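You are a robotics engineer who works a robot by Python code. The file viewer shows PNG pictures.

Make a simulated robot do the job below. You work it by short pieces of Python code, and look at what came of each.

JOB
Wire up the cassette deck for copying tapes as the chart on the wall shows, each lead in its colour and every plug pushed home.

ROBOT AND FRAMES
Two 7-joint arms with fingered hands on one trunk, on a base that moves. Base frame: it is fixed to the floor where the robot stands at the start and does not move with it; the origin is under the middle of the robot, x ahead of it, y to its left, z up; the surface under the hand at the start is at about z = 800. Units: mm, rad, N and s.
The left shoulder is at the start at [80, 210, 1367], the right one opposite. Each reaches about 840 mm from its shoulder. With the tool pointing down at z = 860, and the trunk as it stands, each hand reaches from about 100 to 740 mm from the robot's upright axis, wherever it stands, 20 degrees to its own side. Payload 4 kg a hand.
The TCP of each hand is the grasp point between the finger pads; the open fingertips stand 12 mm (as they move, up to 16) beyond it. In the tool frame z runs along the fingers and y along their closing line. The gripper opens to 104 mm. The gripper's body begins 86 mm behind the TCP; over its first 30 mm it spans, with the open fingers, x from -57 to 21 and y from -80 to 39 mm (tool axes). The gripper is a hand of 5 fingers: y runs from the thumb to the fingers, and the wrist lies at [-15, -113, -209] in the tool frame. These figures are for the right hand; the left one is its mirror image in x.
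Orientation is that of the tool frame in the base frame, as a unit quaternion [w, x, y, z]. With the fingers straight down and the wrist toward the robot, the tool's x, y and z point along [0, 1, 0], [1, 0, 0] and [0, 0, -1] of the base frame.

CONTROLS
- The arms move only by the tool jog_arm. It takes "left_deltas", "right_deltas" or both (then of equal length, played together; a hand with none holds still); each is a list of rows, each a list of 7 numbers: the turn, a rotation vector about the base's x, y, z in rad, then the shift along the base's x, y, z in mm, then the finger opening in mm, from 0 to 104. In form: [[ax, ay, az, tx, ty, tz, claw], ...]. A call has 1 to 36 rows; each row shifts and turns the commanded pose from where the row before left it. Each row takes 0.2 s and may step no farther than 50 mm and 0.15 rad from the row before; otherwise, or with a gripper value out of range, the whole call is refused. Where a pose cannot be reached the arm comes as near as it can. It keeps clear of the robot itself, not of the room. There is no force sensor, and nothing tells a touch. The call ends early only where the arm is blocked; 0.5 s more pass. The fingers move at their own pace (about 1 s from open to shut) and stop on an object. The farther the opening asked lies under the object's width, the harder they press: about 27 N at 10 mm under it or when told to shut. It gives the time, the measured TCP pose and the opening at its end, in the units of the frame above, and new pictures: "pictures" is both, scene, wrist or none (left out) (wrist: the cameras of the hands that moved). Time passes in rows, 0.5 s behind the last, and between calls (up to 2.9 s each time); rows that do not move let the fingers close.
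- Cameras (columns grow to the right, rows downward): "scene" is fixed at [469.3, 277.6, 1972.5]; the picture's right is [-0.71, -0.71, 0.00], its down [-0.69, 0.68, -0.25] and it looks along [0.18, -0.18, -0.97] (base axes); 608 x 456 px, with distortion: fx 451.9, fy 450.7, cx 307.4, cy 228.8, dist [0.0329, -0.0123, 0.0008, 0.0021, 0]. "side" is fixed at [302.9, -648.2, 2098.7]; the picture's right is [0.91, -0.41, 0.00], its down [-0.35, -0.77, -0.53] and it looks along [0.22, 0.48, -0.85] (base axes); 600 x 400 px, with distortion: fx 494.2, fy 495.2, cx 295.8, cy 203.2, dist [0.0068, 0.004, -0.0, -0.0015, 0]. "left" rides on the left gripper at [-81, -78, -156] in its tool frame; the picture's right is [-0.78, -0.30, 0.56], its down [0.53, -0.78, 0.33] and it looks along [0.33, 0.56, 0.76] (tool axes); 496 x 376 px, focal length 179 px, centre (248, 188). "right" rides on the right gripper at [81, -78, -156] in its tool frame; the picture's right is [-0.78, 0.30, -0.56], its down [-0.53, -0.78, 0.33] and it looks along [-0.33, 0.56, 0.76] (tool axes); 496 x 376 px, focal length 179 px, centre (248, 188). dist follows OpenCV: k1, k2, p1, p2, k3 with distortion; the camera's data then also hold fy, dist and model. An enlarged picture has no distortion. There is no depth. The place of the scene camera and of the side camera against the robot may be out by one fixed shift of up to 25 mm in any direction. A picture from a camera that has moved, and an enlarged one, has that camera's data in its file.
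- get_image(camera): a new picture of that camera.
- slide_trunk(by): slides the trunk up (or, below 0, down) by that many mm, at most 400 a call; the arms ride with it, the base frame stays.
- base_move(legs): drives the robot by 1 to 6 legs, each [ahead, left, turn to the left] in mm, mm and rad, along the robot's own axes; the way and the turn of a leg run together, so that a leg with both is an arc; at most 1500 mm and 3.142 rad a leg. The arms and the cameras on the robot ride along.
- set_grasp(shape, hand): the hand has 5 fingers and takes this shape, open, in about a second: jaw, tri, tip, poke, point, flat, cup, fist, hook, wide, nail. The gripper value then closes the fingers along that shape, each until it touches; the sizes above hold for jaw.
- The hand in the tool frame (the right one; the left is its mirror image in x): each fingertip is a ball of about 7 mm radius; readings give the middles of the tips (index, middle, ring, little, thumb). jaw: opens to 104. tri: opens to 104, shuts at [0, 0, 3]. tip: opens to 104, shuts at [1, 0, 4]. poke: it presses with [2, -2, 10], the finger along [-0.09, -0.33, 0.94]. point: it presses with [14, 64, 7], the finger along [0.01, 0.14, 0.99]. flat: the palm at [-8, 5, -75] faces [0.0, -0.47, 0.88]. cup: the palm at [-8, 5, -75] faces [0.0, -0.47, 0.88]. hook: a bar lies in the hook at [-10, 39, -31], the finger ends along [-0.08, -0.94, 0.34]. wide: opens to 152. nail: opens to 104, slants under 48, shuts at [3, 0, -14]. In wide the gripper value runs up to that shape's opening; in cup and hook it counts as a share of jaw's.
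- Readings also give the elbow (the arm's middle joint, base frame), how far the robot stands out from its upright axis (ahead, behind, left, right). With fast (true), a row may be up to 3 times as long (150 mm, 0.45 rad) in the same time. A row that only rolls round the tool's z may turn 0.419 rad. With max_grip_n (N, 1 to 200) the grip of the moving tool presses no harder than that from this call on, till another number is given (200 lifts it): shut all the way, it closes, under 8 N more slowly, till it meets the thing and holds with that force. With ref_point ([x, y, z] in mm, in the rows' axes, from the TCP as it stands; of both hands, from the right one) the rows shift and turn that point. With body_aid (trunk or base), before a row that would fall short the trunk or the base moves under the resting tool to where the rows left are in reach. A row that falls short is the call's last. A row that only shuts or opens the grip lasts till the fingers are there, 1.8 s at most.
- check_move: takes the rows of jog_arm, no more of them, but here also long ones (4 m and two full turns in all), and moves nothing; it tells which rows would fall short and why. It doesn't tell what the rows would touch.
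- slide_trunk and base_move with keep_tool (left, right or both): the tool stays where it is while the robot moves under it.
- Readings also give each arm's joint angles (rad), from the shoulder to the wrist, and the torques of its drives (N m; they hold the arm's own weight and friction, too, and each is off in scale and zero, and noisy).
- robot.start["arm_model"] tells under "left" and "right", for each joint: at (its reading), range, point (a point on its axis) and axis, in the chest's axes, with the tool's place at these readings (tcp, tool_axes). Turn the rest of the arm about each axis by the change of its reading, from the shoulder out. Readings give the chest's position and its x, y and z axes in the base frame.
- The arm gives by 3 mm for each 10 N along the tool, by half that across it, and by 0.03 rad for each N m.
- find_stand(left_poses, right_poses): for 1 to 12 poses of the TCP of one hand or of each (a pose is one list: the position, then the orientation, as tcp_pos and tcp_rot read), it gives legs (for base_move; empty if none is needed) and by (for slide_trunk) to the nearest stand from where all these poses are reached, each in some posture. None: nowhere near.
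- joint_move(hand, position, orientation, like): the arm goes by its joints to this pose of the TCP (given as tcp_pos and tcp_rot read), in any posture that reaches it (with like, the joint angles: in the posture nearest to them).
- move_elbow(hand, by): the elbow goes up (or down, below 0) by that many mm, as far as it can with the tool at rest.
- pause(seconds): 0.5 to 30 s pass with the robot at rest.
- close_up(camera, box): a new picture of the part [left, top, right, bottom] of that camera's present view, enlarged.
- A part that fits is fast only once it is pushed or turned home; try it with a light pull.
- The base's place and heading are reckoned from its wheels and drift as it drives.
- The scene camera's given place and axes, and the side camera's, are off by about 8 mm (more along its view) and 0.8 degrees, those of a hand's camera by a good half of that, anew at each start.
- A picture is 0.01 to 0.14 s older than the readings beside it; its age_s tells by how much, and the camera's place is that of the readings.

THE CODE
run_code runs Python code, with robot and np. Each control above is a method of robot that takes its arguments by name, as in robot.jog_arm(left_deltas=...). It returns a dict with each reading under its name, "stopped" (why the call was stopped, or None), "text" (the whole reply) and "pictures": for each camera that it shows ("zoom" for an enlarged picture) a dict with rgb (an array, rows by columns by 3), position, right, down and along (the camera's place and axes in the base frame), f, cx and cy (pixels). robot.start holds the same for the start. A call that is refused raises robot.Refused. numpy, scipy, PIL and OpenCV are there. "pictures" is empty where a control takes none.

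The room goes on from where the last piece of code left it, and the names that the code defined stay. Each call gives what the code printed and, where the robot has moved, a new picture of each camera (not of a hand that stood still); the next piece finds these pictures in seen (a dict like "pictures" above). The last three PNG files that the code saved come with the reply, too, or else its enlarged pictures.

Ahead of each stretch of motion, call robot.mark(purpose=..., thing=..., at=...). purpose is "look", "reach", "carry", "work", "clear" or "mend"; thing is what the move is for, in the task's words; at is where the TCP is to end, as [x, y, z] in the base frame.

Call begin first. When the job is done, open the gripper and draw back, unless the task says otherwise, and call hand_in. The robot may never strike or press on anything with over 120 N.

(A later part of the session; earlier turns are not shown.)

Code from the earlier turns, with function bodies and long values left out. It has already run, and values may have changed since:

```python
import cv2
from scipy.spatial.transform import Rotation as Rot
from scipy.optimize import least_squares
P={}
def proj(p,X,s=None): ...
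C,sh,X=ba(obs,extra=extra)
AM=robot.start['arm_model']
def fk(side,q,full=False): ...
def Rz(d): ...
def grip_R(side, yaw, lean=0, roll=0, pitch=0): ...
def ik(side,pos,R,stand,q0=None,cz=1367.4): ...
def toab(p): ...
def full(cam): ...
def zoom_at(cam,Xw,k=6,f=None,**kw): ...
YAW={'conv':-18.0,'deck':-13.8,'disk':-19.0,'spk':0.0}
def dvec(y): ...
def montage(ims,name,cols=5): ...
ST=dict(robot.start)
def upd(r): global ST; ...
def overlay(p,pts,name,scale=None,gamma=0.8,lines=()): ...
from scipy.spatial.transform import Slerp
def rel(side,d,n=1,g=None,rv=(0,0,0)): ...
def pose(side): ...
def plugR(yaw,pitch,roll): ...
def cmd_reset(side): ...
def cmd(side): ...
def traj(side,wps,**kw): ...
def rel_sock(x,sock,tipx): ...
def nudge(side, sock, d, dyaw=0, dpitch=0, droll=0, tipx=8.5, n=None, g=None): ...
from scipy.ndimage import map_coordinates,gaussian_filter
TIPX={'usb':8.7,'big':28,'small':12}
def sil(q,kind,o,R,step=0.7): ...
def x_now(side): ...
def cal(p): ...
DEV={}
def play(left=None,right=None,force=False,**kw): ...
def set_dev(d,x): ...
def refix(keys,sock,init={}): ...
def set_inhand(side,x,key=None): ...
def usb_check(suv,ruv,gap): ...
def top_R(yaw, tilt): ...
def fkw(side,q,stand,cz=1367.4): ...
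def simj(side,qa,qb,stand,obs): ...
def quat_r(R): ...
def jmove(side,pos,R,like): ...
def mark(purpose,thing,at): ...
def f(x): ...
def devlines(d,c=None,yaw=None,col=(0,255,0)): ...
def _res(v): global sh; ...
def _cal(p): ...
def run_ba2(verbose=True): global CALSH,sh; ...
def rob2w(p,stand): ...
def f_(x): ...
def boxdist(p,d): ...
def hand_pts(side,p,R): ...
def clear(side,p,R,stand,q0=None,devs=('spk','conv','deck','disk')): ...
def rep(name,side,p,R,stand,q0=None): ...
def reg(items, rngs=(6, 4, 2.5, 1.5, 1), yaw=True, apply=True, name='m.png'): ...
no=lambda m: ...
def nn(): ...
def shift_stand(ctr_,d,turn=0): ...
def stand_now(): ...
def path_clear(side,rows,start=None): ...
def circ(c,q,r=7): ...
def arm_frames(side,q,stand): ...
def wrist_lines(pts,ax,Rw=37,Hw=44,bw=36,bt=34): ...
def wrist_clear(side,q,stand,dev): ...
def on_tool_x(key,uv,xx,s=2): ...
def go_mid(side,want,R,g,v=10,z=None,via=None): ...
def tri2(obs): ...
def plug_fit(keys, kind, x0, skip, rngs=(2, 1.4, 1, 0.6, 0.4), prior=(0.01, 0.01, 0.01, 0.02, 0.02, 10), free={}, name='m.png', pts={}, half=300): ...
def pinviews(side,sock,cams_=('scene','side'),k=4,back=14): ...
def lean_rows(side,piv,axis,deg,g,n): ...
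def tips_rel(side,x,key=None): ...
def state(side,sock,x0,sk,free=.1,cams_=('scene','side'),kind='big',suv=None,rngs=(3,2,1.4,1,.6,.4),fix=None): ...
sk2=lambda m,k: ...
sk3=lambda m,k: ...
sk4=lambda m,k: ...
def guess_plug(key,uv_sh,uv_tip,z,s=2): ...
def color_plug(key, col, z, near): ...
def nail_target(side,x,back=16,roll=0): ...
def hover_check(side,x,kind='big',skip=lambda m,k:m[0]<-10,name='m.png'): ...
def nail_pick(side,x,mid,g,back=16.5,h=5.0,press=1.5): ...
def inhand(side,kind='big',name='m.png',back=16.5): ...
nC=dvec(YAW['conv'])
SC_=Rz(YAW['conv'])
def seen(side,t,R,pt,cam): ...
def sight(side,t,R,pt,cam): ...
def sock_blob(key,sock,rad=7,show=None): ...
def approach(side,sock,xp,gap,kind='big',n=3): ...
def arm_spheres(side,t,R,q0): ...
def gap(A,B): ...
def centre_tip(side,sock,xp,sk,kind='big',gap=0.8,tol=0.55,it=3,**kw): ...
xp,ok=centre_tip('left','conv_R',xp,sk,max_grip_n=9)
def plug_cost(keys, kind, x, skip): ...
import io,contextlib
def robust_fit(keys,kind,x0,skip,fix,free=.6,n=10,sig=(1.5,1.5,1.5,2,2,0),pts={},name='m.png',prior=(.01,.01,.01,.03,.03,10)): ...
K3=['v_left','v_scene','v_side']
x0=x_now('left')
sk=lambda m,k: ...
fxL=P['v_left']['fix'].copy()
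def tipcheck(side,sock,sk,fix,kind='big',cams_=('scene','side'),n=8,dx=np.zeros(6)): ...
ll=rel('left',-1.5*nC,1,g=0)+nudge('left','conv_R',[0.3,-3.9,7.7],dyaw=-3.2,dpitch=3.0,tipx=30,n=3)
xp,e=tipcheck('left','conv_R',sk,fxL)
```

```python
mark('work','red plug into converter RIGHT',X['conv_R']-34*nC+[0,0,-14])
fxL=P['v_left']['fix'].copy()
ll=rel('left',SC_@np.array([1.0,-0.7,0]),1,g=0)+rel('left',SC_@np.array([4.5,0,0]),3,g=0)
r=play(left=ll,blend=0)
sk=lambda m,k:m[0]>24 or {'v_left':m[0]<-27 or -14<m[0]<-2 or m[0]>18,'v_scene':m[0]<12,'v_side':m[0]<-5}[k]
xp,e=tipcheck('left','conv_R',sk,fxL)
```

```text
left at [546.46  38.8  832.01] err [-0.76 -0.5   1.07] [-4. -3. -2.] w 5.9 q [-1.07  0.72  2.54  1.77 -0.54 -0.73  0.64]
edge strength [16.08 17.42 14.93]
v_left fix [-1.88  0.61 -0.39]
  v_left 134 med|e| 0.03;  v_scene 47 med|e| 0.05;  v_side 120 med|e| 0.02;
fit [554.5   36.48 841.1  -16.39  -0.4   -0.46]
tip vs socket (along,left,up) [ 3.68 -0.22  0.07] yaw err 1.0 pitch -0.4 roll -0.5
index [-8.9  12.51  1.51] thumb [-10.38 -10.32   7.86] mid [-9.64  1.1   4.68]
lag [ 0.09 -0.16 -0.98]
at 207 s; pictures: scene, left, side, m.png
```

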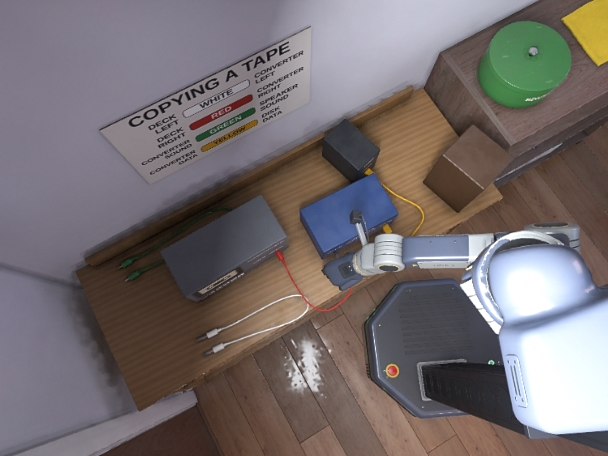

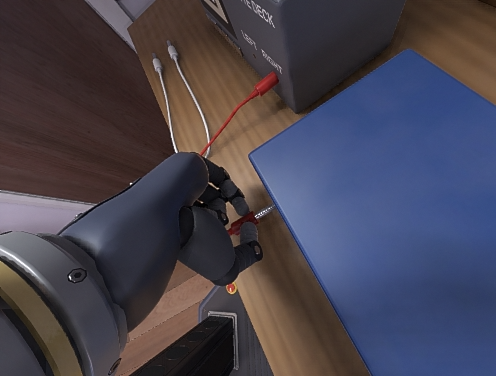

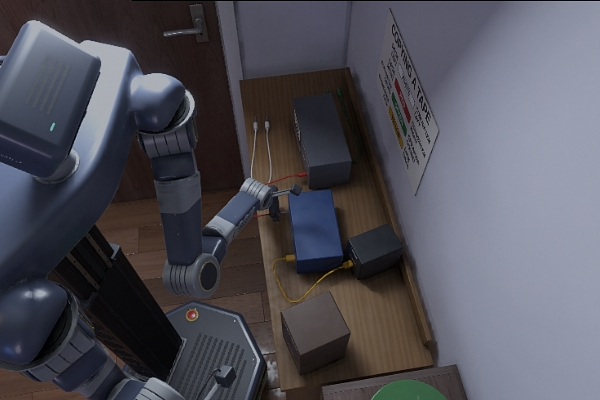

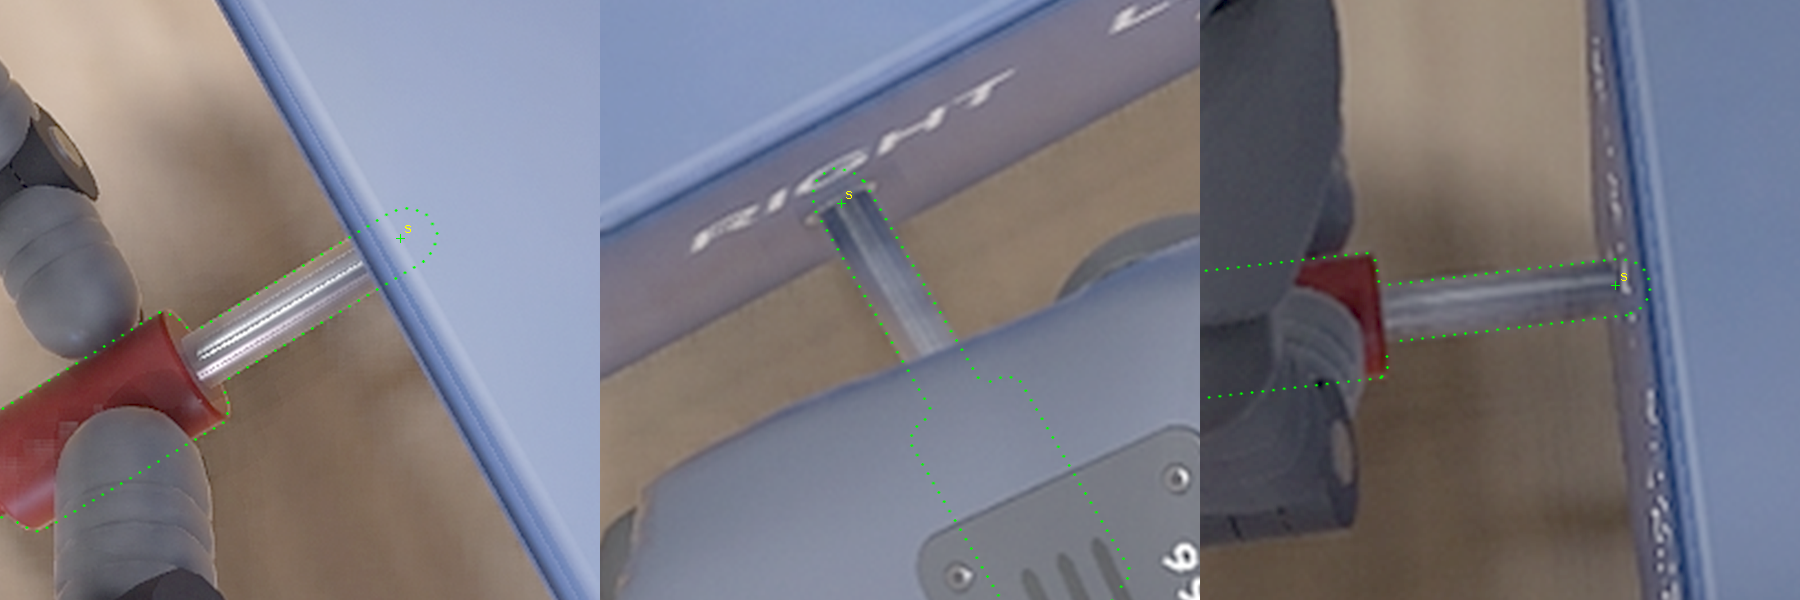

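```python
fxL=P['v_left']['fix'].copy()
r=play(left=rel('left',SC_@np.array([10,0.7,-0.1]),3,g=0),blend=0)
sk=lambda m,k:m[0]>15 or {'v_left':m[0]<-27 or -14<m[0]<-2 or m[0]>8,'v_scene':m[0]<11,'v_side':m[0]<-5}[k]
xp,e=tipcheck('left','conv_R',sk,fxL)
```

```text
left at [554.18  37.94 832.36] err [-2.78  0.98  1.52] [-3. -2. -1.] w 6.0 q [-1.04  0.71  2.5   1.75 -0.57 -0.73  0.67]
edge strength [15.75 17.18 14.99]
v_left fix [-0.92  1.15 -3.6 ]
  v_left 92 med|e| 0.04;  v_scene 16 med|e| 0.04;  v_side 89 med|e| 0.02;
fit [562.84  34.97 840.61 -18.22   2.48  -0.39]
tip vs socket (along,left,up) [12.06 -0.14  1.09] yaw err -0.8 pitch 2.5 roll -0.4
index [-9.46 12.95  0.07] thumb [-10.14  -9.73   5.43] mid [-9.8   1.61  2.75]
lag [ 2.6  -0.45 -1.88]
at 208 s; pictures: scene, left, side, m.png
```

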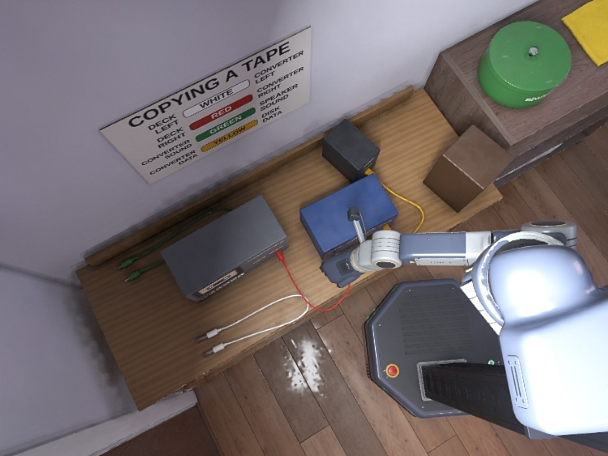

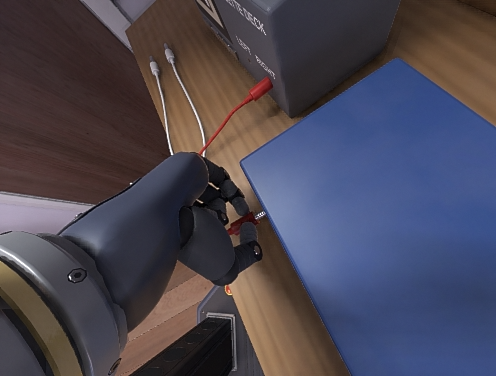

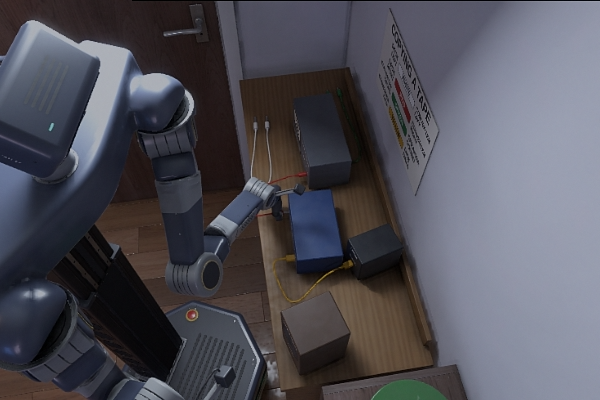

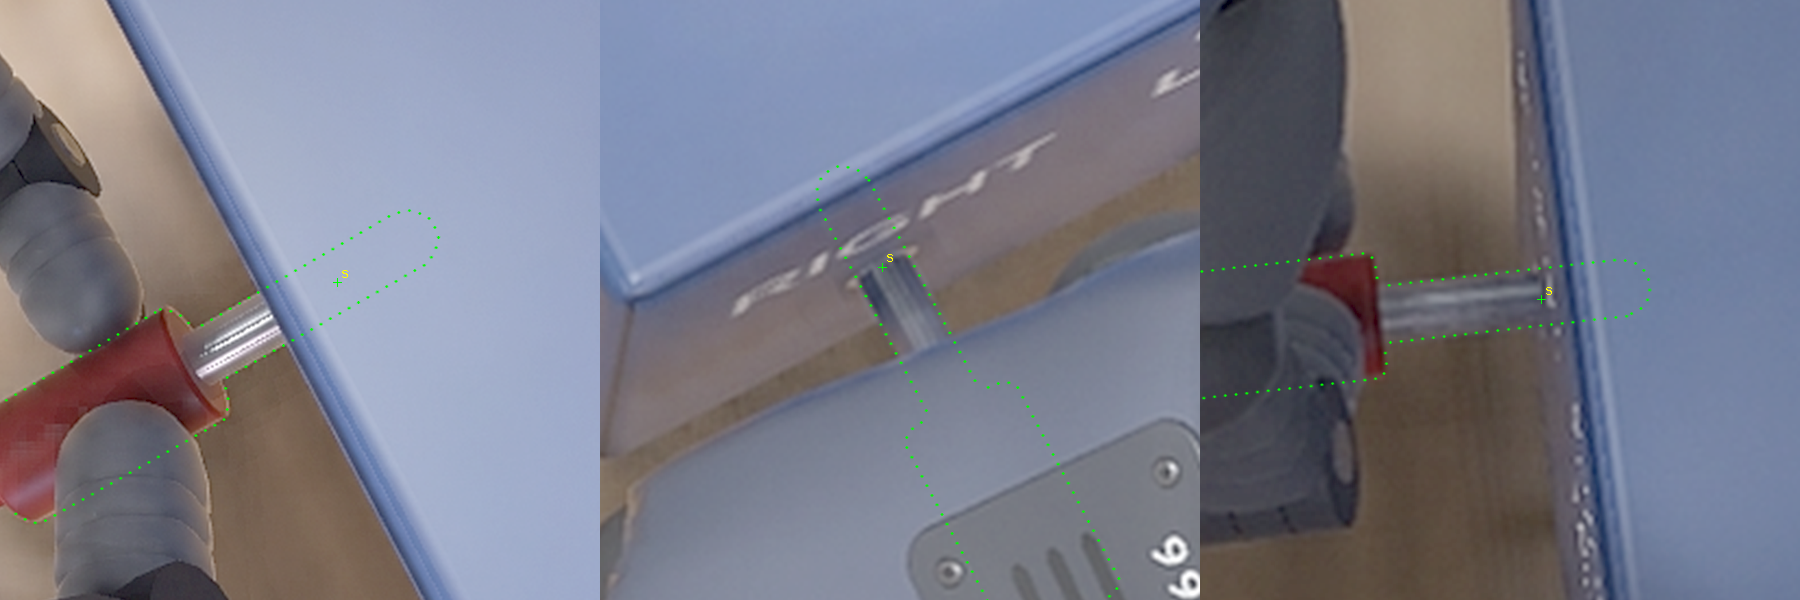

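```python
fxL=np.array([-1.9,0.7,-0.4])
ll=rel('left',-2*nC,1,g=19)+rel('left',SC_@np.array([-17,-0.4,-2.2]),2,g=19)+rel('left',SC_@np.array([-9,-0.9,-2.9]),2,g=16)+rel('left',[0,0,0],1,g=0)
r=play(left=ll,blend=0,max_grip_n=14)
def neckcheck(side,sock,gap_,fix,kind='big',cams_=('scene','side'),sk=None,n=6):
    y=YAW[sock.split('_')[0]]; pinviews(side,sock,cams_,back=gap_+10); key='v_'+side
    sk=sk or (lambda m,k:m[0]>gap_-3 or m[0]<-24)
    x=robust_fit([key]+['v_'+c for c in cams_],kind,np.r_[X[sock]-gap_*dvec(y),y,0,0],sk,fix,n=n,sig=(1.5,1.5,.5,1,1,0),prior=(.01,.01,.05,.05,.05,10),name=None); rel_sock(x,sock,0); tips_rel(side,x,key)
    print('lag',Rz(-y)@(cmd(side)[0]-pose(side)[0]),'w',ST[side+'_gripper_width']); ims=[]
    for k in [key]+['v_'+c for c in cams_]:
        q=cal(P[k]); S,pm=sil(q,kind,x[:3],plugR(*x[3:]),1.5); s=min(8/pm,5); im=overlay(P[k],{'S':X[sock]},None,scale=s,gamma=.55)
        for a in S[:,3:5]: cv2.circle(im,tuple(np.round(((a+.5)*s-.5)*16).astype(int)),10,(0,255,0),-1,cv2.LINE_AA,4)
        c=proj(q,x[:3]-14*dvec(y),s).astype(int); ims.append(im[max(c[1]-260,0):c[1]+260,max(c[0]-320,0):c[0]+320])
    montage(ims,'m.png',3); return x
xp=neckcheck('left','conv_R',18,fxL,sk=lambda m,k:m[0]>15 or m[0]<-24 or (k=='v_scene' and m[0]<-8))
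```

```text
Traceback (most recent call last):
  File "code156", line 3, in <module>
    r=play(left=ll,blend=0,max_grip_n=14)
  File "code45", line 12, in play
    if 'every row is in reach' not in t: raise RuntimeError(t)
                                         ^^^^^^^^^^^^^^^^^^^^^
RuntimeError: left hand would fall short: row 4, 5 (row 4: joint 3 at its end (1 is at the shoulder); short by 7.0 mm and 0.0 rad; another posture of the arm reaches the last pose; with body_aid the robot looks for a place from which the rows are in reach)
left fingertips at the last pose, as now bent (base frame): [[535.0, 47.0, 838.0], [515.0, 51.0, 882.0], [499.0, 57.0, 886.0], [487.0, 60.0, 889.0], [526.0, 27.0, 843.0]]
at 208 s; pictures: scene, side
```

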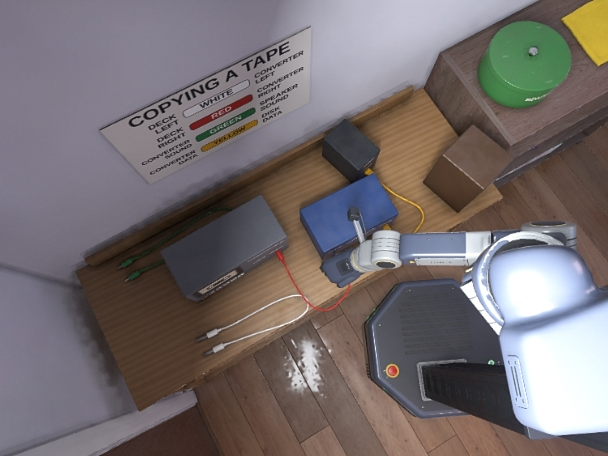

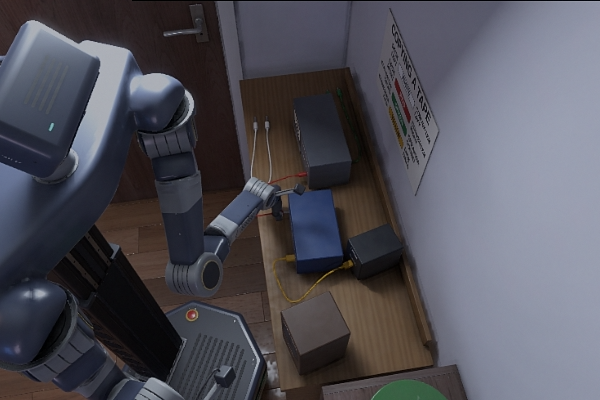

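```python
t0,R0=cmd('left'); ix=-R0[:,0]; print('lean',np.degrees(np.arcsin(ix[2])),'yaw',np.degrees(np.arctan2(ix[1],ix[0])))
MIDT=np.array([-2.7,-0.6,-14.0]); m0=t0+R0@MIDT
Rn=grip_R('left',YAW['conv'],0,-12); m1=m0+SC_@np.array([-28,-1.3,-5.0])
def via_mid(side,m0,R0,m1,R1,fr,gs):
    rows=[]; sx=1 if side=='left' else -1; off=MIDT*[sx,1,1]; tp_=m0-R0@off; Rp_=R0; sl=Slerp([0,1],Rot.from_matrix([R0,R1]))
    for (f,fz),g in zip(fr,gs):
        R=sl(f).as_matrix(); m=m0+(m1-m0)*[f,f,fz]; t=m-R@off; rows+=rel(side,t-tp_,1,g=g,rv=Rot.from_matrix(R@Rp_.T).as_rotvec()); tp_,Rp_=t,R
    return rows
ll=via_mid('left',m0,R0,m1,Rn,[(.07,0),(.35,.15),(.65,.45),(.88,.85),(1,1)],[19,19,19,17,16])+rel('left',[0,0,0],1,g=0)
r=play(left=ll,blend=0,max_grip_n=14)
def neckcheck(side,sock,gap_,fix,kind='big',cams_=('scene','side'),sk=None,n=6):
    y=YAW[sock.split('_')[0]]; pinviews(side,sock,cams_,back=gap_+10); key='v_'+side
    sk=sk or (lambda m,k:m[0]>gap_-3 or m[0]<-24)
    x=robust_fit([key]+['v_'+c for c in cams_],kind,np.r_[X[sock]-gap_*dvec(y),y,0,0],sk,fix,n=n,sig=(1.5,1.5,.5,1,1,0),prior=(.01,.01,.3,.1,.1,10),name=None); rel_sock(x,sock,0); tips_rel(side,x,key)
    print('lag',Rz(-y)@(cmd(side)[0]-pose(side)[0]),'w',ST[side+'_gripper_width']); ims=[]
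    for k in [key]+['v_'+c for c in cams_]:
        q=cal(P[k]); S,pm=sil(q,kind,x[:3],plugR(*x[3:]),1.5); s=min(8/pm,5); im=overlay(P[k],{'S':X[sock]},None,scale=s,gamma=.55)
        for a in S[:,3:5]: cv2.circle(im,tuple(np.round(((a+.5)*s-.5)*16).astype(int)),10,(0,255,0),-1,cv2.LINE_AA,4)
        c=proj(q,x[:3]-14*dvec(y),s).astype(int); ims.append(im[max(c[1]-260,0):c[1]+260,max(c[0]-320,0):c[0]+320])
    montage(ims,'m.png',3); return x
xp=neckcheck('left','conv_R',18,fxL,sk=lambda m,k:m[0]>15 or m[0]<-24 or (k=='v_scene' and m[0]<0) or (k=='v_left' and m[0]>10))
```

```text
lean 9.519671750417098 yaw -18.45545207271289
left at [526.63  44.56 827.23] err [-1.06 -0.21  1.13] [-4. -3. -4.] w 0.0 q [-0.98  0.74  2.46  1.75 -0.78 -0.82  0.71]
numpy/_core/fromnumeric.py:3860: RuntimeWarning: Mean of empty slice.
  return _methods._mean(a, axis=axis, dtype=dtype,
numpy/_core/_methods.py:144: RuntimeWarning: invalid value encountered in scalar divide
  ret = ret.dtype.type(ret / rcount)
edge strength [2.12 2.98 2.  ]
v_left fix [-1.98  0.44 -0.5 ]
  v_left 14 med|e| 0.15;  v_scene 15 med|e| 0.07;  v_side 29 med|e| 0.06;
fit [569.44  31.62 841.07 -19.49  -0.01  -0.  ]
tip vs socket (along,left,up) [-10.6   -0.92   0.25] yaw err -2.1 pitch -0.0 roll -0.0
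index [-42.99   6.26  -2.71] thumb [-45.13  -5.21   1.37] mid [-44.06   0.52  -0.67]
lag [ 1.31 -0.13 -1.66] w 0.0
at 210 s; pictures: scene, left, side, m.png
```

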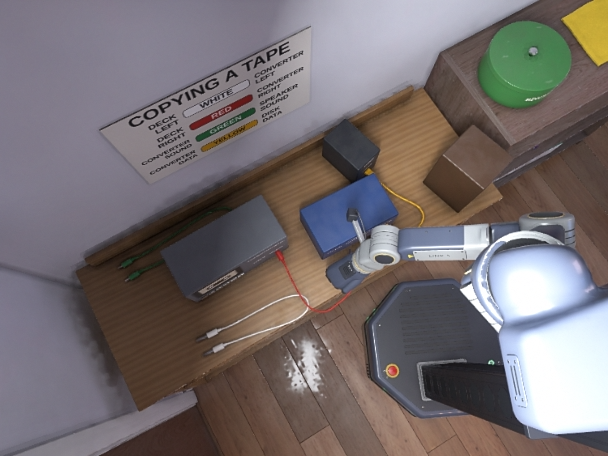

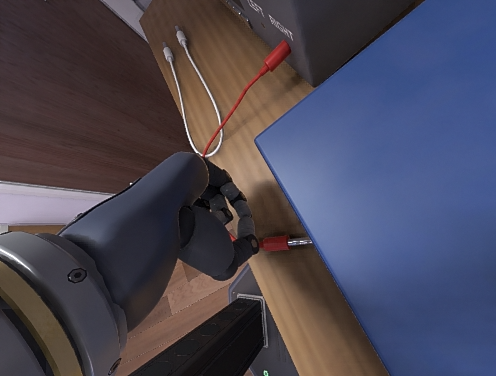

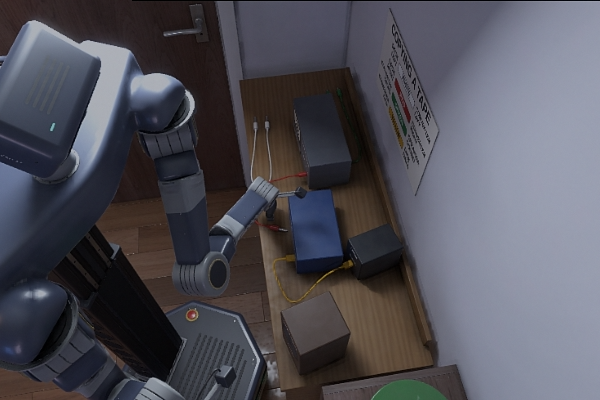

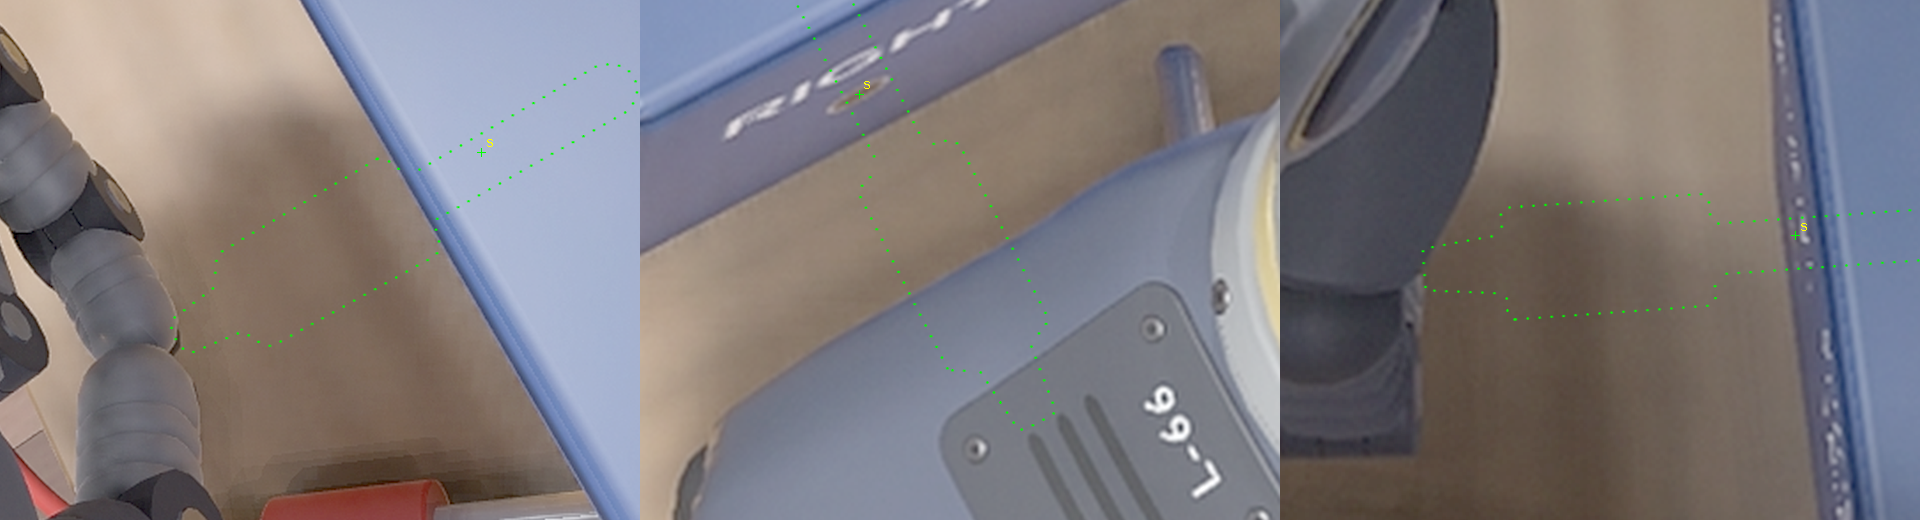

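```python
g=np.array([545,-5,815.])
zoom_at('scene',g,k=4,key='s1'); zoom_at('side',g,k=4,key='d1'); zoom_at('left',g,k=2,key='l1')
print([P[k]['rgb'].shape for k in('s1','d1','l1') if k in P])
full('scene'); 
montage([overlay(P[k],{'g':[540,-5,807]},None,scale=1,gamma=.6) for k in('s1','d1','l1')],'m.png',2)
print(pose('left'),cmd('left'))
```

```text
[(454, 608, 3), (396, 600, 3), (376, 496, 3)]
(array([526.47,  45.3 , 827.75]), array([[-0.95,  0.3 , -0.06],
       [ 0.3 ,  0.93, -0.2 ],
       [-0.  , -0.21, -0.98]])) (array([527.68,  44.79, 826.1 ]), array([[-0.95,  0.29, -0.06],
       [ 0.3 ,  0.93, -0.2 ],
       [ 0.  , -0.21, -0.98]]))
at 210 s; pictures: m.png
```

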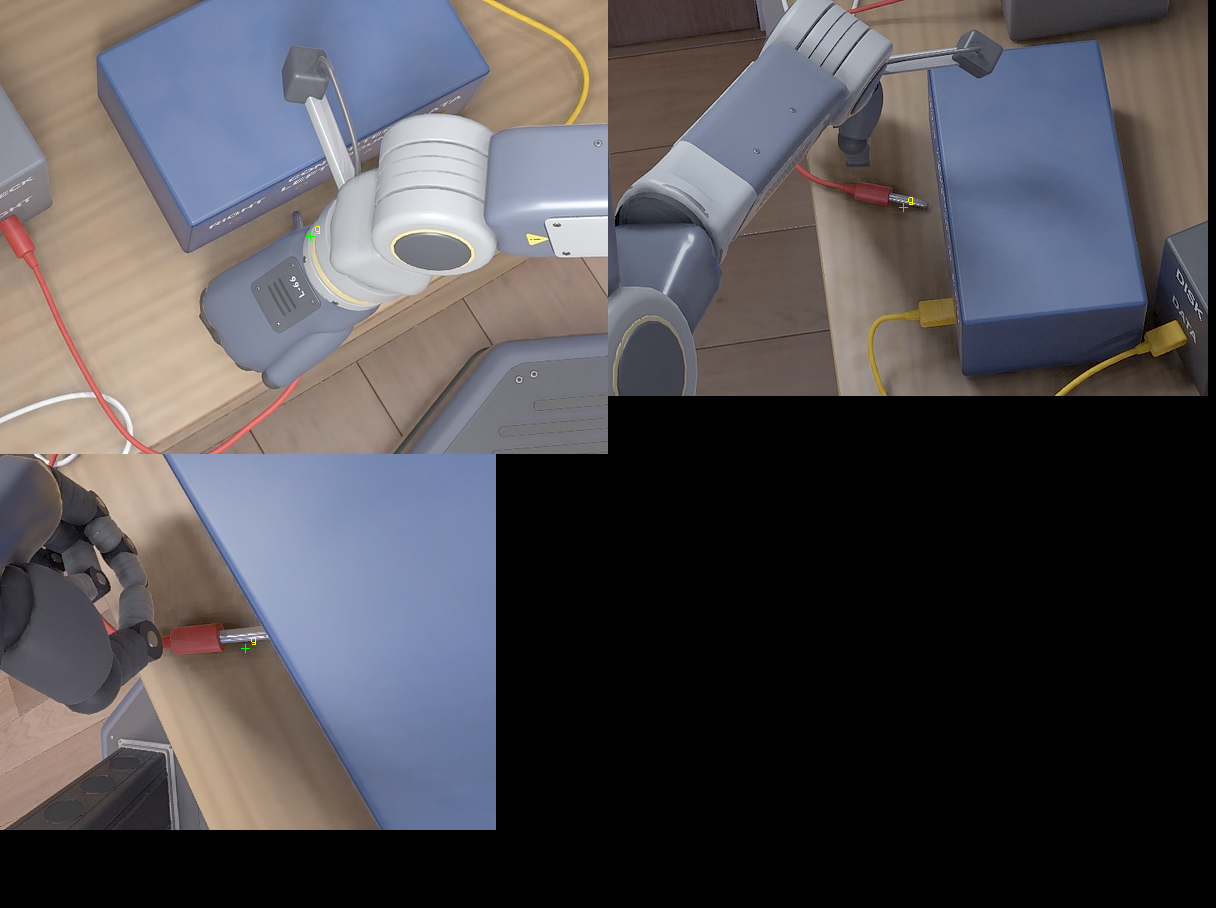

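```python
zoom_at('side',[535,5,808],k=6,scale=2,key='d1'); zoom_at('left',[535,5,808],k=4,scale=2,key='l1')
for k in('d1','l1'):
    o=color_plug(k,'red',807.8,[528,12,808]); print(k,o[:2])
c=color_plug('d1','red',807.8,[528,12,808])[0]
yw=c[1] if abs(c[1])<90 else c[1]-180*np.sign(c[1])
x0=np.r_[c[0]+13*dvec(yw),yw,0,0]
xr=robust_fit(['l1','d1'],'big',x0,lambda m,k:(k=='l1' and m[0]>20) or m[0]<-27,[-1.9,.7,-.4],n=8,sig=(1.5,1.5,.3,3,1,0),prior=(.01,.01,.5,.02,.3,10))
print(toab(xr[:3]), Rz(17.4)@(xr[:3]-X['conv_R']))
```

```text
d1 [(array([521.35,  16.85, 807.8 ]), np.float64(-37.80086670678095))]
l1 [(array([524. ,  16.2, 807.8]), np.float64(149.15282835665602))]
edge strength [19.56 17.58]
l1 fix [-1.5   0.82 -1.68]
  l1 197 med|e| 0.04;  d1 247 med|e| 0.03;
fit [534.29   7.32 807.92 -37.07   2.3    0.  ]
[515.44 140.87] [-36.88 -34.62 -32.9 ]
at 210 s; pictures: m.png
```

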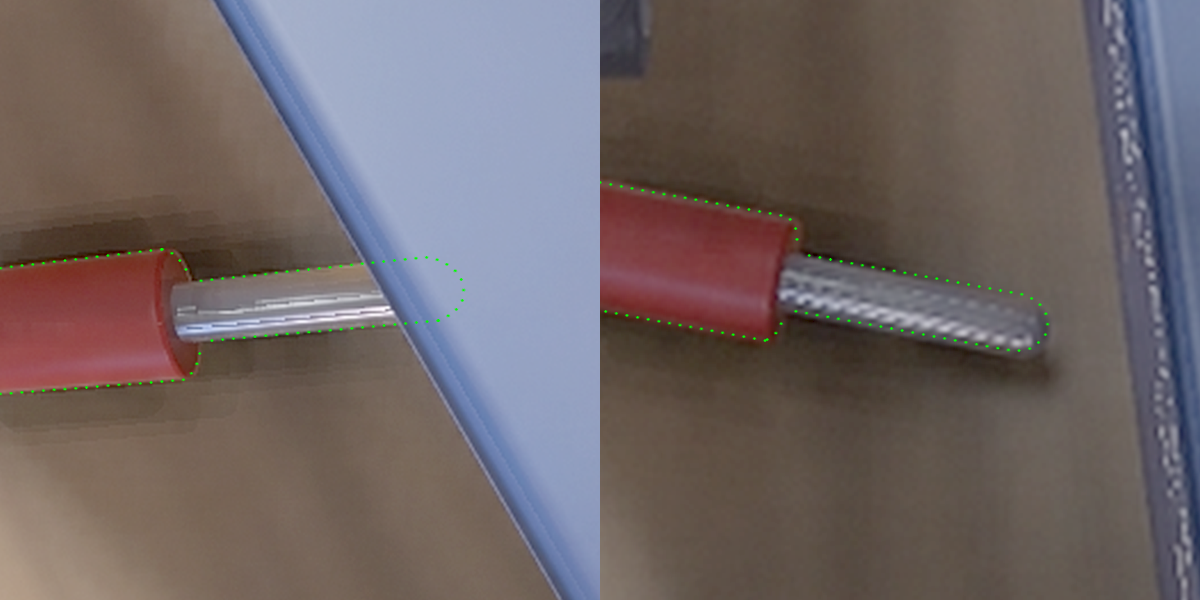

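```python
tp,Rp_=nail_target('left',xr)
print(tp, toab(tp))
t0,R0=cmd('left')
for yawo in(0,6):
    xq=xr.copy(); xq[3]+=yawo; xq[:3]=xr[:3]-16*dvec(xr[3])+16*dvec(xq[3])
    tp,Rp_=nail_target('left',xq)
    rows=traj('left',[(t0*.5+tp*.5+[0,0,14],None,20),(tp+[0,0,18],Rp_,24),(tp,Rp_,24)],v=20)
    print(robot.check_move(left_deltas=rows)['text'][:600]); path_clear('left',rows)
print(AM['left']['range'], ST['left_joint angles'], ST.get('left_elbow'), ST.keys())
```

```text
[519.71  18.71 800.22] [498.47 148.24]
left hand would fall short: row 5, 6 (row 5: joint 3 at its end (1 is at the shoulder); short by 5.0 mm and 0.105 rad; another posture of the arm reaches the last pose; with body_aid the robot looks for a place from which the rows are in reach)
left fingertips at the last pose, as now bent (base frame): [[525.0, 12.0, 814.0], [511.0, 13.0, 848.0], [495.0, 21.0, 857.0], [485.0, 28.0, 863.0], [517.0, 5.0, 816.0]]
clearance {'conv': 27} q [-1.37  0.72  2.57  1.61 -1.12 -0.58  1.05]
left hand would fall short: row 5 (row 5: joint 3 at its end (1 is at the shoulder); short by 11.0 mm and 0.035 rad; another posture of the arm reaches the last pose; with body_aid the robot looks for a place from which the rows are in reach)
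left fingertips at the last pose, as now bent (base frame): [[525.0, 12.0, 814.0], [510.0, 12.0, 848.0], [494.0, 18.0, 857.0], [483.0, 24.0, 863.0], [517.0, 4.0, 816.0]]
clearance {'conv': 30} q [-1.38  0.72  2.57  1.6  -1.16 -0.62  1.19]
[[-1.8675, 1.8675], [-1.15192, 2.16421], [-2.56563, 2.56563], [0.03491, 2.56563], [-2.86234, 2.86234], [-2.00713, 2.00713], [-3.00197, 3.00197]] [-0.976, 0.738, 2.461, 1.745, -0.775, -0.819, 0.712] [279.9, -211.2, 1155.6] dict_keys(['stopped', 'text', 'time_s', 'left_tcp_pos', 'left_tcp_rot', 'left_gripper_width', 'left_shape', 'left_fingertips', 'left_joint angles', 'left_joint torques', 'left_elbow', 'right_tcp_pos', 'right_tcp_rot', 'right_gripper_width', 'right_shape', 'right_fingertips', 'right_joint angles', 'right_joint torques', 'right_elbow', 'trunk travel left (down, up)', 'robot x, y, heading', 'stands out', 'chest position', 'chest axes', 'arm_model', "left joints allow a turn about the tool's z of", 'left hand out of reach, approached as far as the arm can', "right joints allow a turn about the tool's z of"])
at 210 s; pictures: scene, side
```

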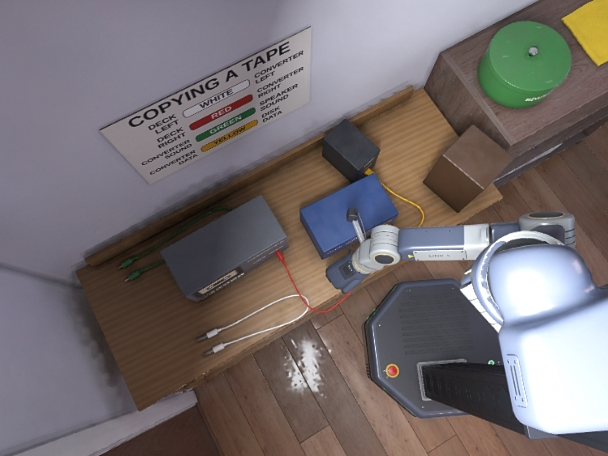

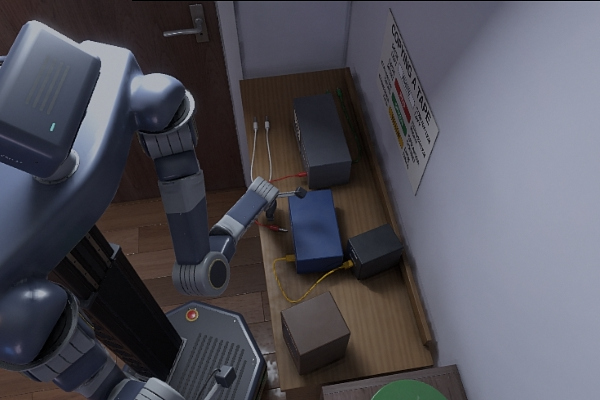

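```python
tp,Rp_=nail_target('left',xr)
Ri=grip_R('left',-17.4,0,-12); ti=X['conv_R']-46*dvec(-17.4)+[0,0,-7.7]; tf=X['conv_R']-30*dvec(-17.4)+[0,0,-14]
rg=np.array(AM['left']['range'])
def fam(side,t,R,stand,n=40,cz=1367.4):
    rs=np.random.RandomState(1); out=[]; rg=np.array(AM[side]['range'])
    for i in range(n):
        q0=rs.uniform(rg[:,0],rg[:,1])*.9
        q,e,el,wr=ik(side,t,R,stand,q0=q0,cz=cz)
        if e<1: out.append((q,np.minimum(q-rg[:,0],rg[:,1]-q).min(),el))
    out.sort(key=lambda o:o[0][2]); return out
print(stand_now(), ST['chest position'], ST['trunk travel left (down, up)'])
for q,m,el in fam('left',tp,Rp_,stand_now()): print(q,'margin %.2f'%m,'elbow ab',toab(el).round(),el[2].round())
```

```text
[np.float64(121.60481771230388), np.float64(-102.78323801414676), np.float64(-40.80192337311844)] [122.7, -107.6, 1367.6] [-742.0, 98.0]
[ 1.13 -0.55 -0.4   1.62  2.2   0.85 -1.78] margin 0.60 elbow ab [170. -18.] 1121.0
[ 1.06 -0.53 -0.38  1.62  2.22  0.88 -1.75] margin 0.62 elbow ab [166.  -6.] 1118.0
[ 1.06 -0.53 -0.38  1.62  2.22  0.88 -1.75] margin 0.62 elbow ab [166.  -6.] 1118.0
[ 1.01 -0.52 -0.36  1.62  2.23  0.91 -1.73] margin 0.63 elbow ab [164.   3.] 1117.0
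[ 0.93 -0.51 -0.33  1.62 -0.89 -0.94  1.44] margin 0.64 elbow ab [162.  15.] 1115.0
[ 0.93 -0.51 -0.33  1.62 -0.89 -0.94  1.44] margin 0.65 elbow ab [161.  17.] 1114.0
[ 0.83 -0.49 -0.29  1.62 -0.86 -0.98  1.48] margin 0.66 elbow ab [159.  32.] 1112.0
[ 0.75 -0.48 -0.26  1.62 -0.84 -1.01  1.51] margin 0.67 elbow ab [158.  43.] 1111.0
[ 0.73 -0.48 -0.25  1.62 -0.84 -1.01  1.52] margin 0.67 elbow ab [158.  47.] 1110.0
[ 0.71 -0.48 -0.24  1.62 -0.83 -1.02  1.53] margin 0.68 elbow ab [158.  50.] 1110.0
[ 0.53 -0.46 -0.16  1.62 -0.79 -1.08  1.6 ] margin 0.69 elbow ab [158.  77.] 1107.0
[ 0.28 -0.45 -0.04  1.62 -0.72 -1.16  1.68] margin 0.70 elbow ab [163. 110.] 1106.0
[ 0.27 -0.45 -0.03  1.62 -0.72 -1.16  1.69] margin 0.70 elbow ab [163. 112.] 1106.0
[-1.78 -0.91  0.47  1.62 -2.86  1.45 -0.28] margin 0.00 elbow ab [456. 283.] 1198.0
at 210 s; pictures: none, as the robot has not moved
```

```python
def ik_q(side,pos,R,stand,q0,j,val,cz=1367.4):
    Rb=Rz(stand[2]); o=np.array([stand[0],stand[1],cz])+Rb@np.array([3.2,0,0]); pc=Rb.T@(np.array(pos)-o); Rc=Rb.T@R
    def f(q):
        p,Rr=fk(side,q); return np.r_[p-pc,200*Rot.from_matrix(Rr@Rc.T).as_rotvec(),200*(q[j]-val)]
    s=least_squares(f,q0,max_nfev=60); p,Rr,pts,ax=fk(side,s.x,True); return s.x,np.linalg.norm(s.fun),Rb@pts[3]+o
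qc=np.array(ST['left_joint angles']); sn=stand_now()
for nm,(t,R) in dict(now=cmd('left'),pick=(tp,Rp_),ins=(ti,Ri)).items():
    print(nm)
    for v in(-1.8,-1.5,-1.2,-.9,-.6,-.3):
        q,e,el=ik_q('left',t,R,sn,qc,0,v); print('  ',q,round(e,1),toab(el).round(),el[2].round())
print('stand shifts')
for dx,dy,dh in[(0,0,0),(-40,0,0),(0,-40,0),(-40,-40,0),(0,0,-10),(0,0,10),(-60,-20,0),(-80,0,0)]:
    s2=[sn[0]+ (Rz(-14.5)@[dx,dy,0])[0],sn[1]+(Rz(-14.5)@[dx,dy,0])[1],sn[2]+dh]
    print(dx,dy,dh,[ik_q('left',t,R,s2,qc,0,-1.0)[0].round(2) for t,R in((tp,Rp_),(ti,Ri))])
```

```text
now
   [-1.8   0.42  2.7   1.73 -0.6  -1.17  1.22] 0.0 [213. -19.] 1102.0
   [-1.5   0.5   2.56  1.73 -0.67 -1.08  1.08] 0.0 [239. -59.] 1112.0
   [-1.2   0.62  2.47  1.73 -0.75 -0.95  0.91] 0.0 [ 280. -101.] 1132.0
   [-0.9   0.77  2.45  1.73 -0.81 -0.77  0.68] 0.0 [ 343. -134.] 1164.0
   [-0.6   0.95  2.5   1.73 -0.8  -0.56  0.35] 0.0 [ 423. -143.] 1207.0
   [-0.3   1.12  2.62  1.73 -0.58 -0.36 -0.19] 0.0 [ 503. -115.] 1254.0
pick
   [-1.8   0.6   2.68  1.62 -0.99 -0.75  1.26] 0.0 [185. -53.] 1130.0
   [-1.5   0.69  2.63  1.62 -1.04 -0.58  1.08] 0.0 [ 222. -103.] 1148.0
   [-1.2   0.81  2.64  1.62 -1.04 -0.37  0.83] 0.0 [ 279. -144.] 1173.0
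   [-0.9   0.93  2.69  1.62 -0.65 -0.17  0.18] 0.0 [ 353. -163.] 1203.0
   [-0.6   1.04  2.78  1.62 -2.38  0.19  1.63] 0.0 [ 434. -153.] 1232.0
   [-0.3   1.12  2.9   1.62 -2.09  0.42  1.06] 0.0 [ 507. -111.] 1255.0
ins
   [-1.8   0.4   2.67  1.74 -0.6  -1.21  1.22] 0.0 [218. -13.] 1098.0
   [-1.5   0.48  2.53  1.74 -0.67 -1.12  1.09] 0.0 [241. -52.] 1108.0
   [-1.2   0.6   2.43  1.74 -0.75 -0.99  0.93] 0.0 [280. -95.] 1128.0
   [-0.9   0.76  2.41  1.74 -0.83 -0.81  0.7 ] 0.0 [ 342. -132.] 1162.0
   [-0.6   0.96  2.47  1.74 -0.84 -0.59  0.39] 0.0 [ 422. -144.] 1208.0
   [-0.3   1.14  2.59  1.74 -0.66 -0.37 -0.12] 0.0 [ 505. -116.] 1259.0
stand shifts
0 0 0 [array([-1.  ,  0.89,  2.67,  1.62, -0.88, -0.23,  0.5 ]), array([-1.  ,  0.7 ,  2.41,  1.74, -0.81, -0.88,  0.78])]
-40 0 0 [array([-1.  ,  0.82,  2.5 ,  1.56, -1.15, -0.37,  0.81]), array([-1.  ,  0.57,  2.21,  1.65, -0.83, -1.03,  0.96])]
0 -40 0 [array([-1.  ,  0.78,  2.65,  1.63, -0.63, -0.32,  0.29]), array([-1.  ,  0.56,  2.39,  1.72, -0.68, -0.97,  0.74])]
-40 -40 0 [array([-1.  ,  0.7 ,  2.48,  1.56, -0.91, -0.44,  0.62]), array([-1.  ,  0.42,  2.19,  1.63, -0.7 , -1.1 ,  0.93])]
0 0 -10 [array([-1.  ,  0.78,  2.74,  1.66, -0.66, -0.33,  0.43]), array([-1.  ,  0.58,  2.54,  1.77, -0.64, -0.96,  0.76])]
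0 0 10 [array([-1.  ,  0.99,  2.63,  1.56, -1.3 , -0.13,  0.75]), array([-1.  ,  0.84,  2.33,  1.68, -1.  , -0.78,  0.81])]
-60 -20 0 [array([-1.  ,  0.71,  2.4 ,  1.52, -1.08, -0.48,  0.82]), array([-1.  ,  0.4 ,  2.08,  1.59, -0.73, -1.15,  1.04])]
-80 0 0 [array([-1.  ,  0.71,  2.31,  1.47, -1.22, -0.54,  0.98]), array([-1.  ,  0.34,  1.94,  1.54, -0.73, -1.23,  1.17])]
at 210 s; pictures: none, as the robot has not moved
```

```python
for dz in(-120,-60,0,50,90):
    print(dz,[ik_q('left',t,R,sn,qc,0,v,cz=1367.4+dz)[0].round(2) for t,R in((tp,Rp_),(ti,Ri)) for v in(-1.3,)])
for ro in(-12,-20,10):
  for yo in(0,8,14):
    xq=xr.copy(); xq[3]+=yo; xq[:3]=xr[:3]-16*dvec(xr[3])+16*dvec(xq[3]); t,R=nail_target('left',xq,roll=ro)
    print(ro,yo,ik_q('left',t,R,sn,qc,0,-1.3)[0].round(2))
```

```text
-120 [array([-1.3 ,  0.97,  2.52,  2.06, -0.9 , -0.65,  0.59]), array([-1.3 ,  0.55,  2.28,  2.11, -0.74, -1.43,  0.86])]
-60 [array([-1.3 ,  0.88,  2.6 ,  1.85, -0.93, -0.54,  0.72]), array([-1.3 ,  0.58,  2.39,  1.94, -0.73, -1.21,  0.91])]
0 [array([-1.3 ,  0.77,  2.63,  1.62, -1.05, -0.44,  0.93]), array([-1.3 ,  0.55,  2.46,  1.74, -0.73, -1.04,  0.99])]
50 [array([-1.3 ,  0.66,  2.63,  1.41, -1.24, -0.39,  1.19]), array([-1.3 ,  0.49,  2.48,  1.55, -0.74, -0.92,  1.08])]
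90 [array([-1.3 ,  0.56,  2.61,  1.22, -1.45, -0.37,  1.47]), array([-1.3 ,  0.43,  2.47,  1.38, -0.77, -0.84,  1.19])]
-12 0 [-1.3   0.66  2.59  1.68 -0.62 -0.74  0.57]
-12 8 [-1.3   0.65  2.55  1.67 -0.72 -0.79  0.79]
-12 14 [-1.3   0.64  2.52  1.65 -0.78 -0.85  0.95]
-20 0 [-1.3   0.56  2.56  1.68 -0.46 -0.95  0.49]
-20 8 [-1.3   0.56  2.54  1.67 -0.52 -0.98  0.67]
-20 14 [-1.3   0.55  2.52  1.67 -0.56 -1.    0.8 ]
10 0 [-1.3   0.82  2.66  1.53 -1.84 -0.34  1.69]
10 8 [-1.3   0.79  2.58  1.5  -1.77 -0.53  1.73]
10 14 [-1.3   0.76  2.51  1.47 -1.71 -0.66  1.77]
at 210 s; pictures: none, as the robot has not moved
```

```python
for dz in(-160,-200,-240):
    for t,R in((tp,Rp_),(ti,Ri),(ti-25*dvec(-17.4),Ri)):
        for v in(-1.3,-1.0):
            q,e,el=ik_q('left',t,R,sn,qc,0,v,cz=1367.4+dz); print(dz,q.round(2),toab(el).round(),el[2].round(),end=' | ')
        print()
print(DEV); print(toab(pose('right')[0]),pose('right')[1])
```

```text
-160 [-1.3   1.02  2.45  2.18 -0.92 -0.74  0.53] [ 247. -173.] 1065.0 | -160 [-1.    1.24  2.5   2.18 -0.77 -0.48  0.13] [ 329. -204.] 1125.0 | 
-160 [-1.3   0.46  2.17  2.21 -0.74 -1.63  0.85] [266. -53.] 944.0 | -160 [-1.    0.73  2.08  2.21 -0.89 -1.4   0.63] [ 315. -125.] 992.0 | 
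-160 [-1.3   0.59  2.28  2.27 -0.76 -1.52  0.75] [261. -89.] 966.0 | -160 [-1.    0.84  2.2   2.27 -0.87 -1.28  0.52] [ 319. -148.] 1017.0 | 
-200 [-1.3   1.06  2.35  2.3  -0.97 -0.85  0.49] [ 244. -177.] 1033.0 | -200 [-1.    1.33  2.41  2.3  -0.86 -0.54  0.12] [ 328. -210.] 1110.0 | 
-200 [-1.3   0.26  2.03  2.29 -0.69 -1.91  0.9 ] [275.   2.] 880.0 | -200 [-1.    0.56  1.89  2.29 -0.89 -1.68  0.67] [308. -82.] 917.0 | 
-200 [-1.3   0.44  2.14  2.36 -0.76 -1.77  0.76] [267. -49.] 901.0 | -200 [-1.    0.74  2.03  2.36 -0.92 -1.52  0.53] [ 314. -126.] 952.0 | 
-240 [-1.3   1.06  2.2   2.4  -1.05 -0.99  0.45] [ 243. -176.] 992.0 | -240 [-1.    1.42  2.28  2.4  -1.   -0.59  0.12] [ 327. -215.] 1097.0 | 
-240 [-1.3  -0.16  1.84  2.35 -0.38 -2.3   1.18] [298. 129.] 831.0 | -240 [-1.   -0.06  1.57  2.37 -0.47 -2.22  1.09] [287. 101.] 828.0 | 
-240 [-1.3   0.11  1.97  2.43 -0.64 -2.15  0.88] [283.  47.] 830.0 | -240 [-1.    0.33  1.76  2.43 -0.82 -2.    0.68] [301. -19.] 845.0 | 
{'disk': {'c': array([ 740.21, -192.4 ,  909.41]), 'yaw': np.float64(-0.9244386400544957), 'D': np.float64(125.48768534026506), 'W': np.float64(81.82918814227561), 'H': np.float64(108.20600991725223), 'loc': {'disk_tFL': array([-62.39,  40.79, 909.3 ]), 'disk_tFR': array([-63.1 , -41.13, 909.48]), 'disk_tBR': array([ 62.84, -40.94, 909.27]), 'disk_tBL': array([ 62.65,  41.28, 909.58]), 'disk_D': array([-65.15,  -0.06, 840.91])}}, 'conv': {'c': array([619.01, -61.58, 889.54]), 'yaw': np.float64(-17.379681854936994), 'D': np.float64(125.12885395387072), 'W': np.float64(216.85516206531497), 'H': np.float64(88.33773659169799), 'loc': {'conv_tFL': array([-62.4 , 108.54, 888.66]), 'conv_tFR': array([ -62.89, -108.74,  889.92]), 'conv_tBR': array([  62.61, -108.37,  890.14]), 'conv_tBL': array([ 62.69, 108.58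, 889.44]), 'conv_bFL': array([-62.85, 107.97, 804.14]), 'conv_bFR': array([ -62.87, -110.01,  804.2 ]), 'conv_R': array([-64.54,  75.05, 840.82]), 'conv_L': array([-64.52,  24.94, 840.8 ]), 'conv_D': array([-64.55, -75.32, 840.81]), 'conv_S': array([-64.55, -25.18, 840.82])}}, 'deck': {'c': array([773.61, 220.65, 923.97]), 'yaw': np.float64(-13.824669670692655), 'D': np.float64(125.16946022488379), 'W': np.float64(277.80790276234427), 'H': np.float64(122.7713423020848), 'loc': {'deck_tFR': array([ -62.6 , -139.16,  924.35]), 'deck_tBR': array([  62.52, -139.02,  923.83]), 'deck_bFR': array([ -63.43, -138.01,  803.52]), 'deck_tFL': array([-62.72, 139.2 , 923.8 ]), 'deck_tBL': array([ 62.8 , 138.98, 923.91]), 'deck_L': array([-64.92, -55.12, 840.78]), 'deck_R': array([ -64.82, -105.28,  840.78])}}, 'spk': {'c': array([ 483.06, -349.79,  990.58]), 'yaw': np.float64(0.09174699194159094), 'D': np.float64(126.03344773187241), 'W': np.float64(111.66431688375211), 'H': np.float64(189.0781485461021), 'loc': {'spk_S': array([-65.22,   0.  , 840.8 ])}}}
[ 375.65 -485.09] [[ 0.93  0.31  0.17]
 [ 0.31 -0.95  0.06]
 [ 0.18 -0.01 -0.98]]
at 210 s; pictures: none, as the robot has not moved
```

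```python
mark('mend','red plug, fallen from converter RIGHT',tp+[0,0,18])
r=upd(robot.slide_trunk(by=-165,keep_tool='left')); print(r['text'][:300]); cmd_reset('left'); cmd_reset('right')
CZ=ST['chest position'][2]; print(CZ,pose('left')[0],ST['left_joint angles'],pose('right')[0])
ik.__defaults__=(None,CZ)
t0,R0=cmd('left')
rows=traj('left',[(tp+[0,0,18],Rp_,24),(tp,Rp_,24)],v=20)
print(robot.check_move(left_deltas=rows)['text'][:400]); path_clear('left',rows)
```

```text
time_s: 213.4
left_tcp_pos: [527.0, 37.9, 828.9]
left_tcp_rot: [-0.014, 0.156, 0.982, -0.104]
left_gripper_width: 0.0
left_shape: nail
left_fingertips: [[-4.1, 3.2, -14.1], [8.7, -2.9, -58.2], [24.4, -4.6, -64.7], [36.8, -5.9, -71.3], [-3.1, -7.0, -15.0]]
left_joint angles: [-0.934, 0.876, 2.135, 2.
1200.8 [525.59  44.17 827.28] [-0.934, 0.876, 2.135, 2.243, -0.916, -1.265, 0.52] [ 242.26 -562.01  963.83]
every row is in reach
left fingertips at the last pose, as now bent (base frame): [[526.0, 12.0, 813.0], [513.0, 14.0, 857.0], [499.0, 23.0, 864.0], [488.0, 30.0, 870.0], [519.0, 5.0, 814.0]]
clearance {'conv': 27} q [-1.28  1.04  2.44  2.2  -0.92 -0.74  0.51]
at 213 s; pictures: scene, right, side
```

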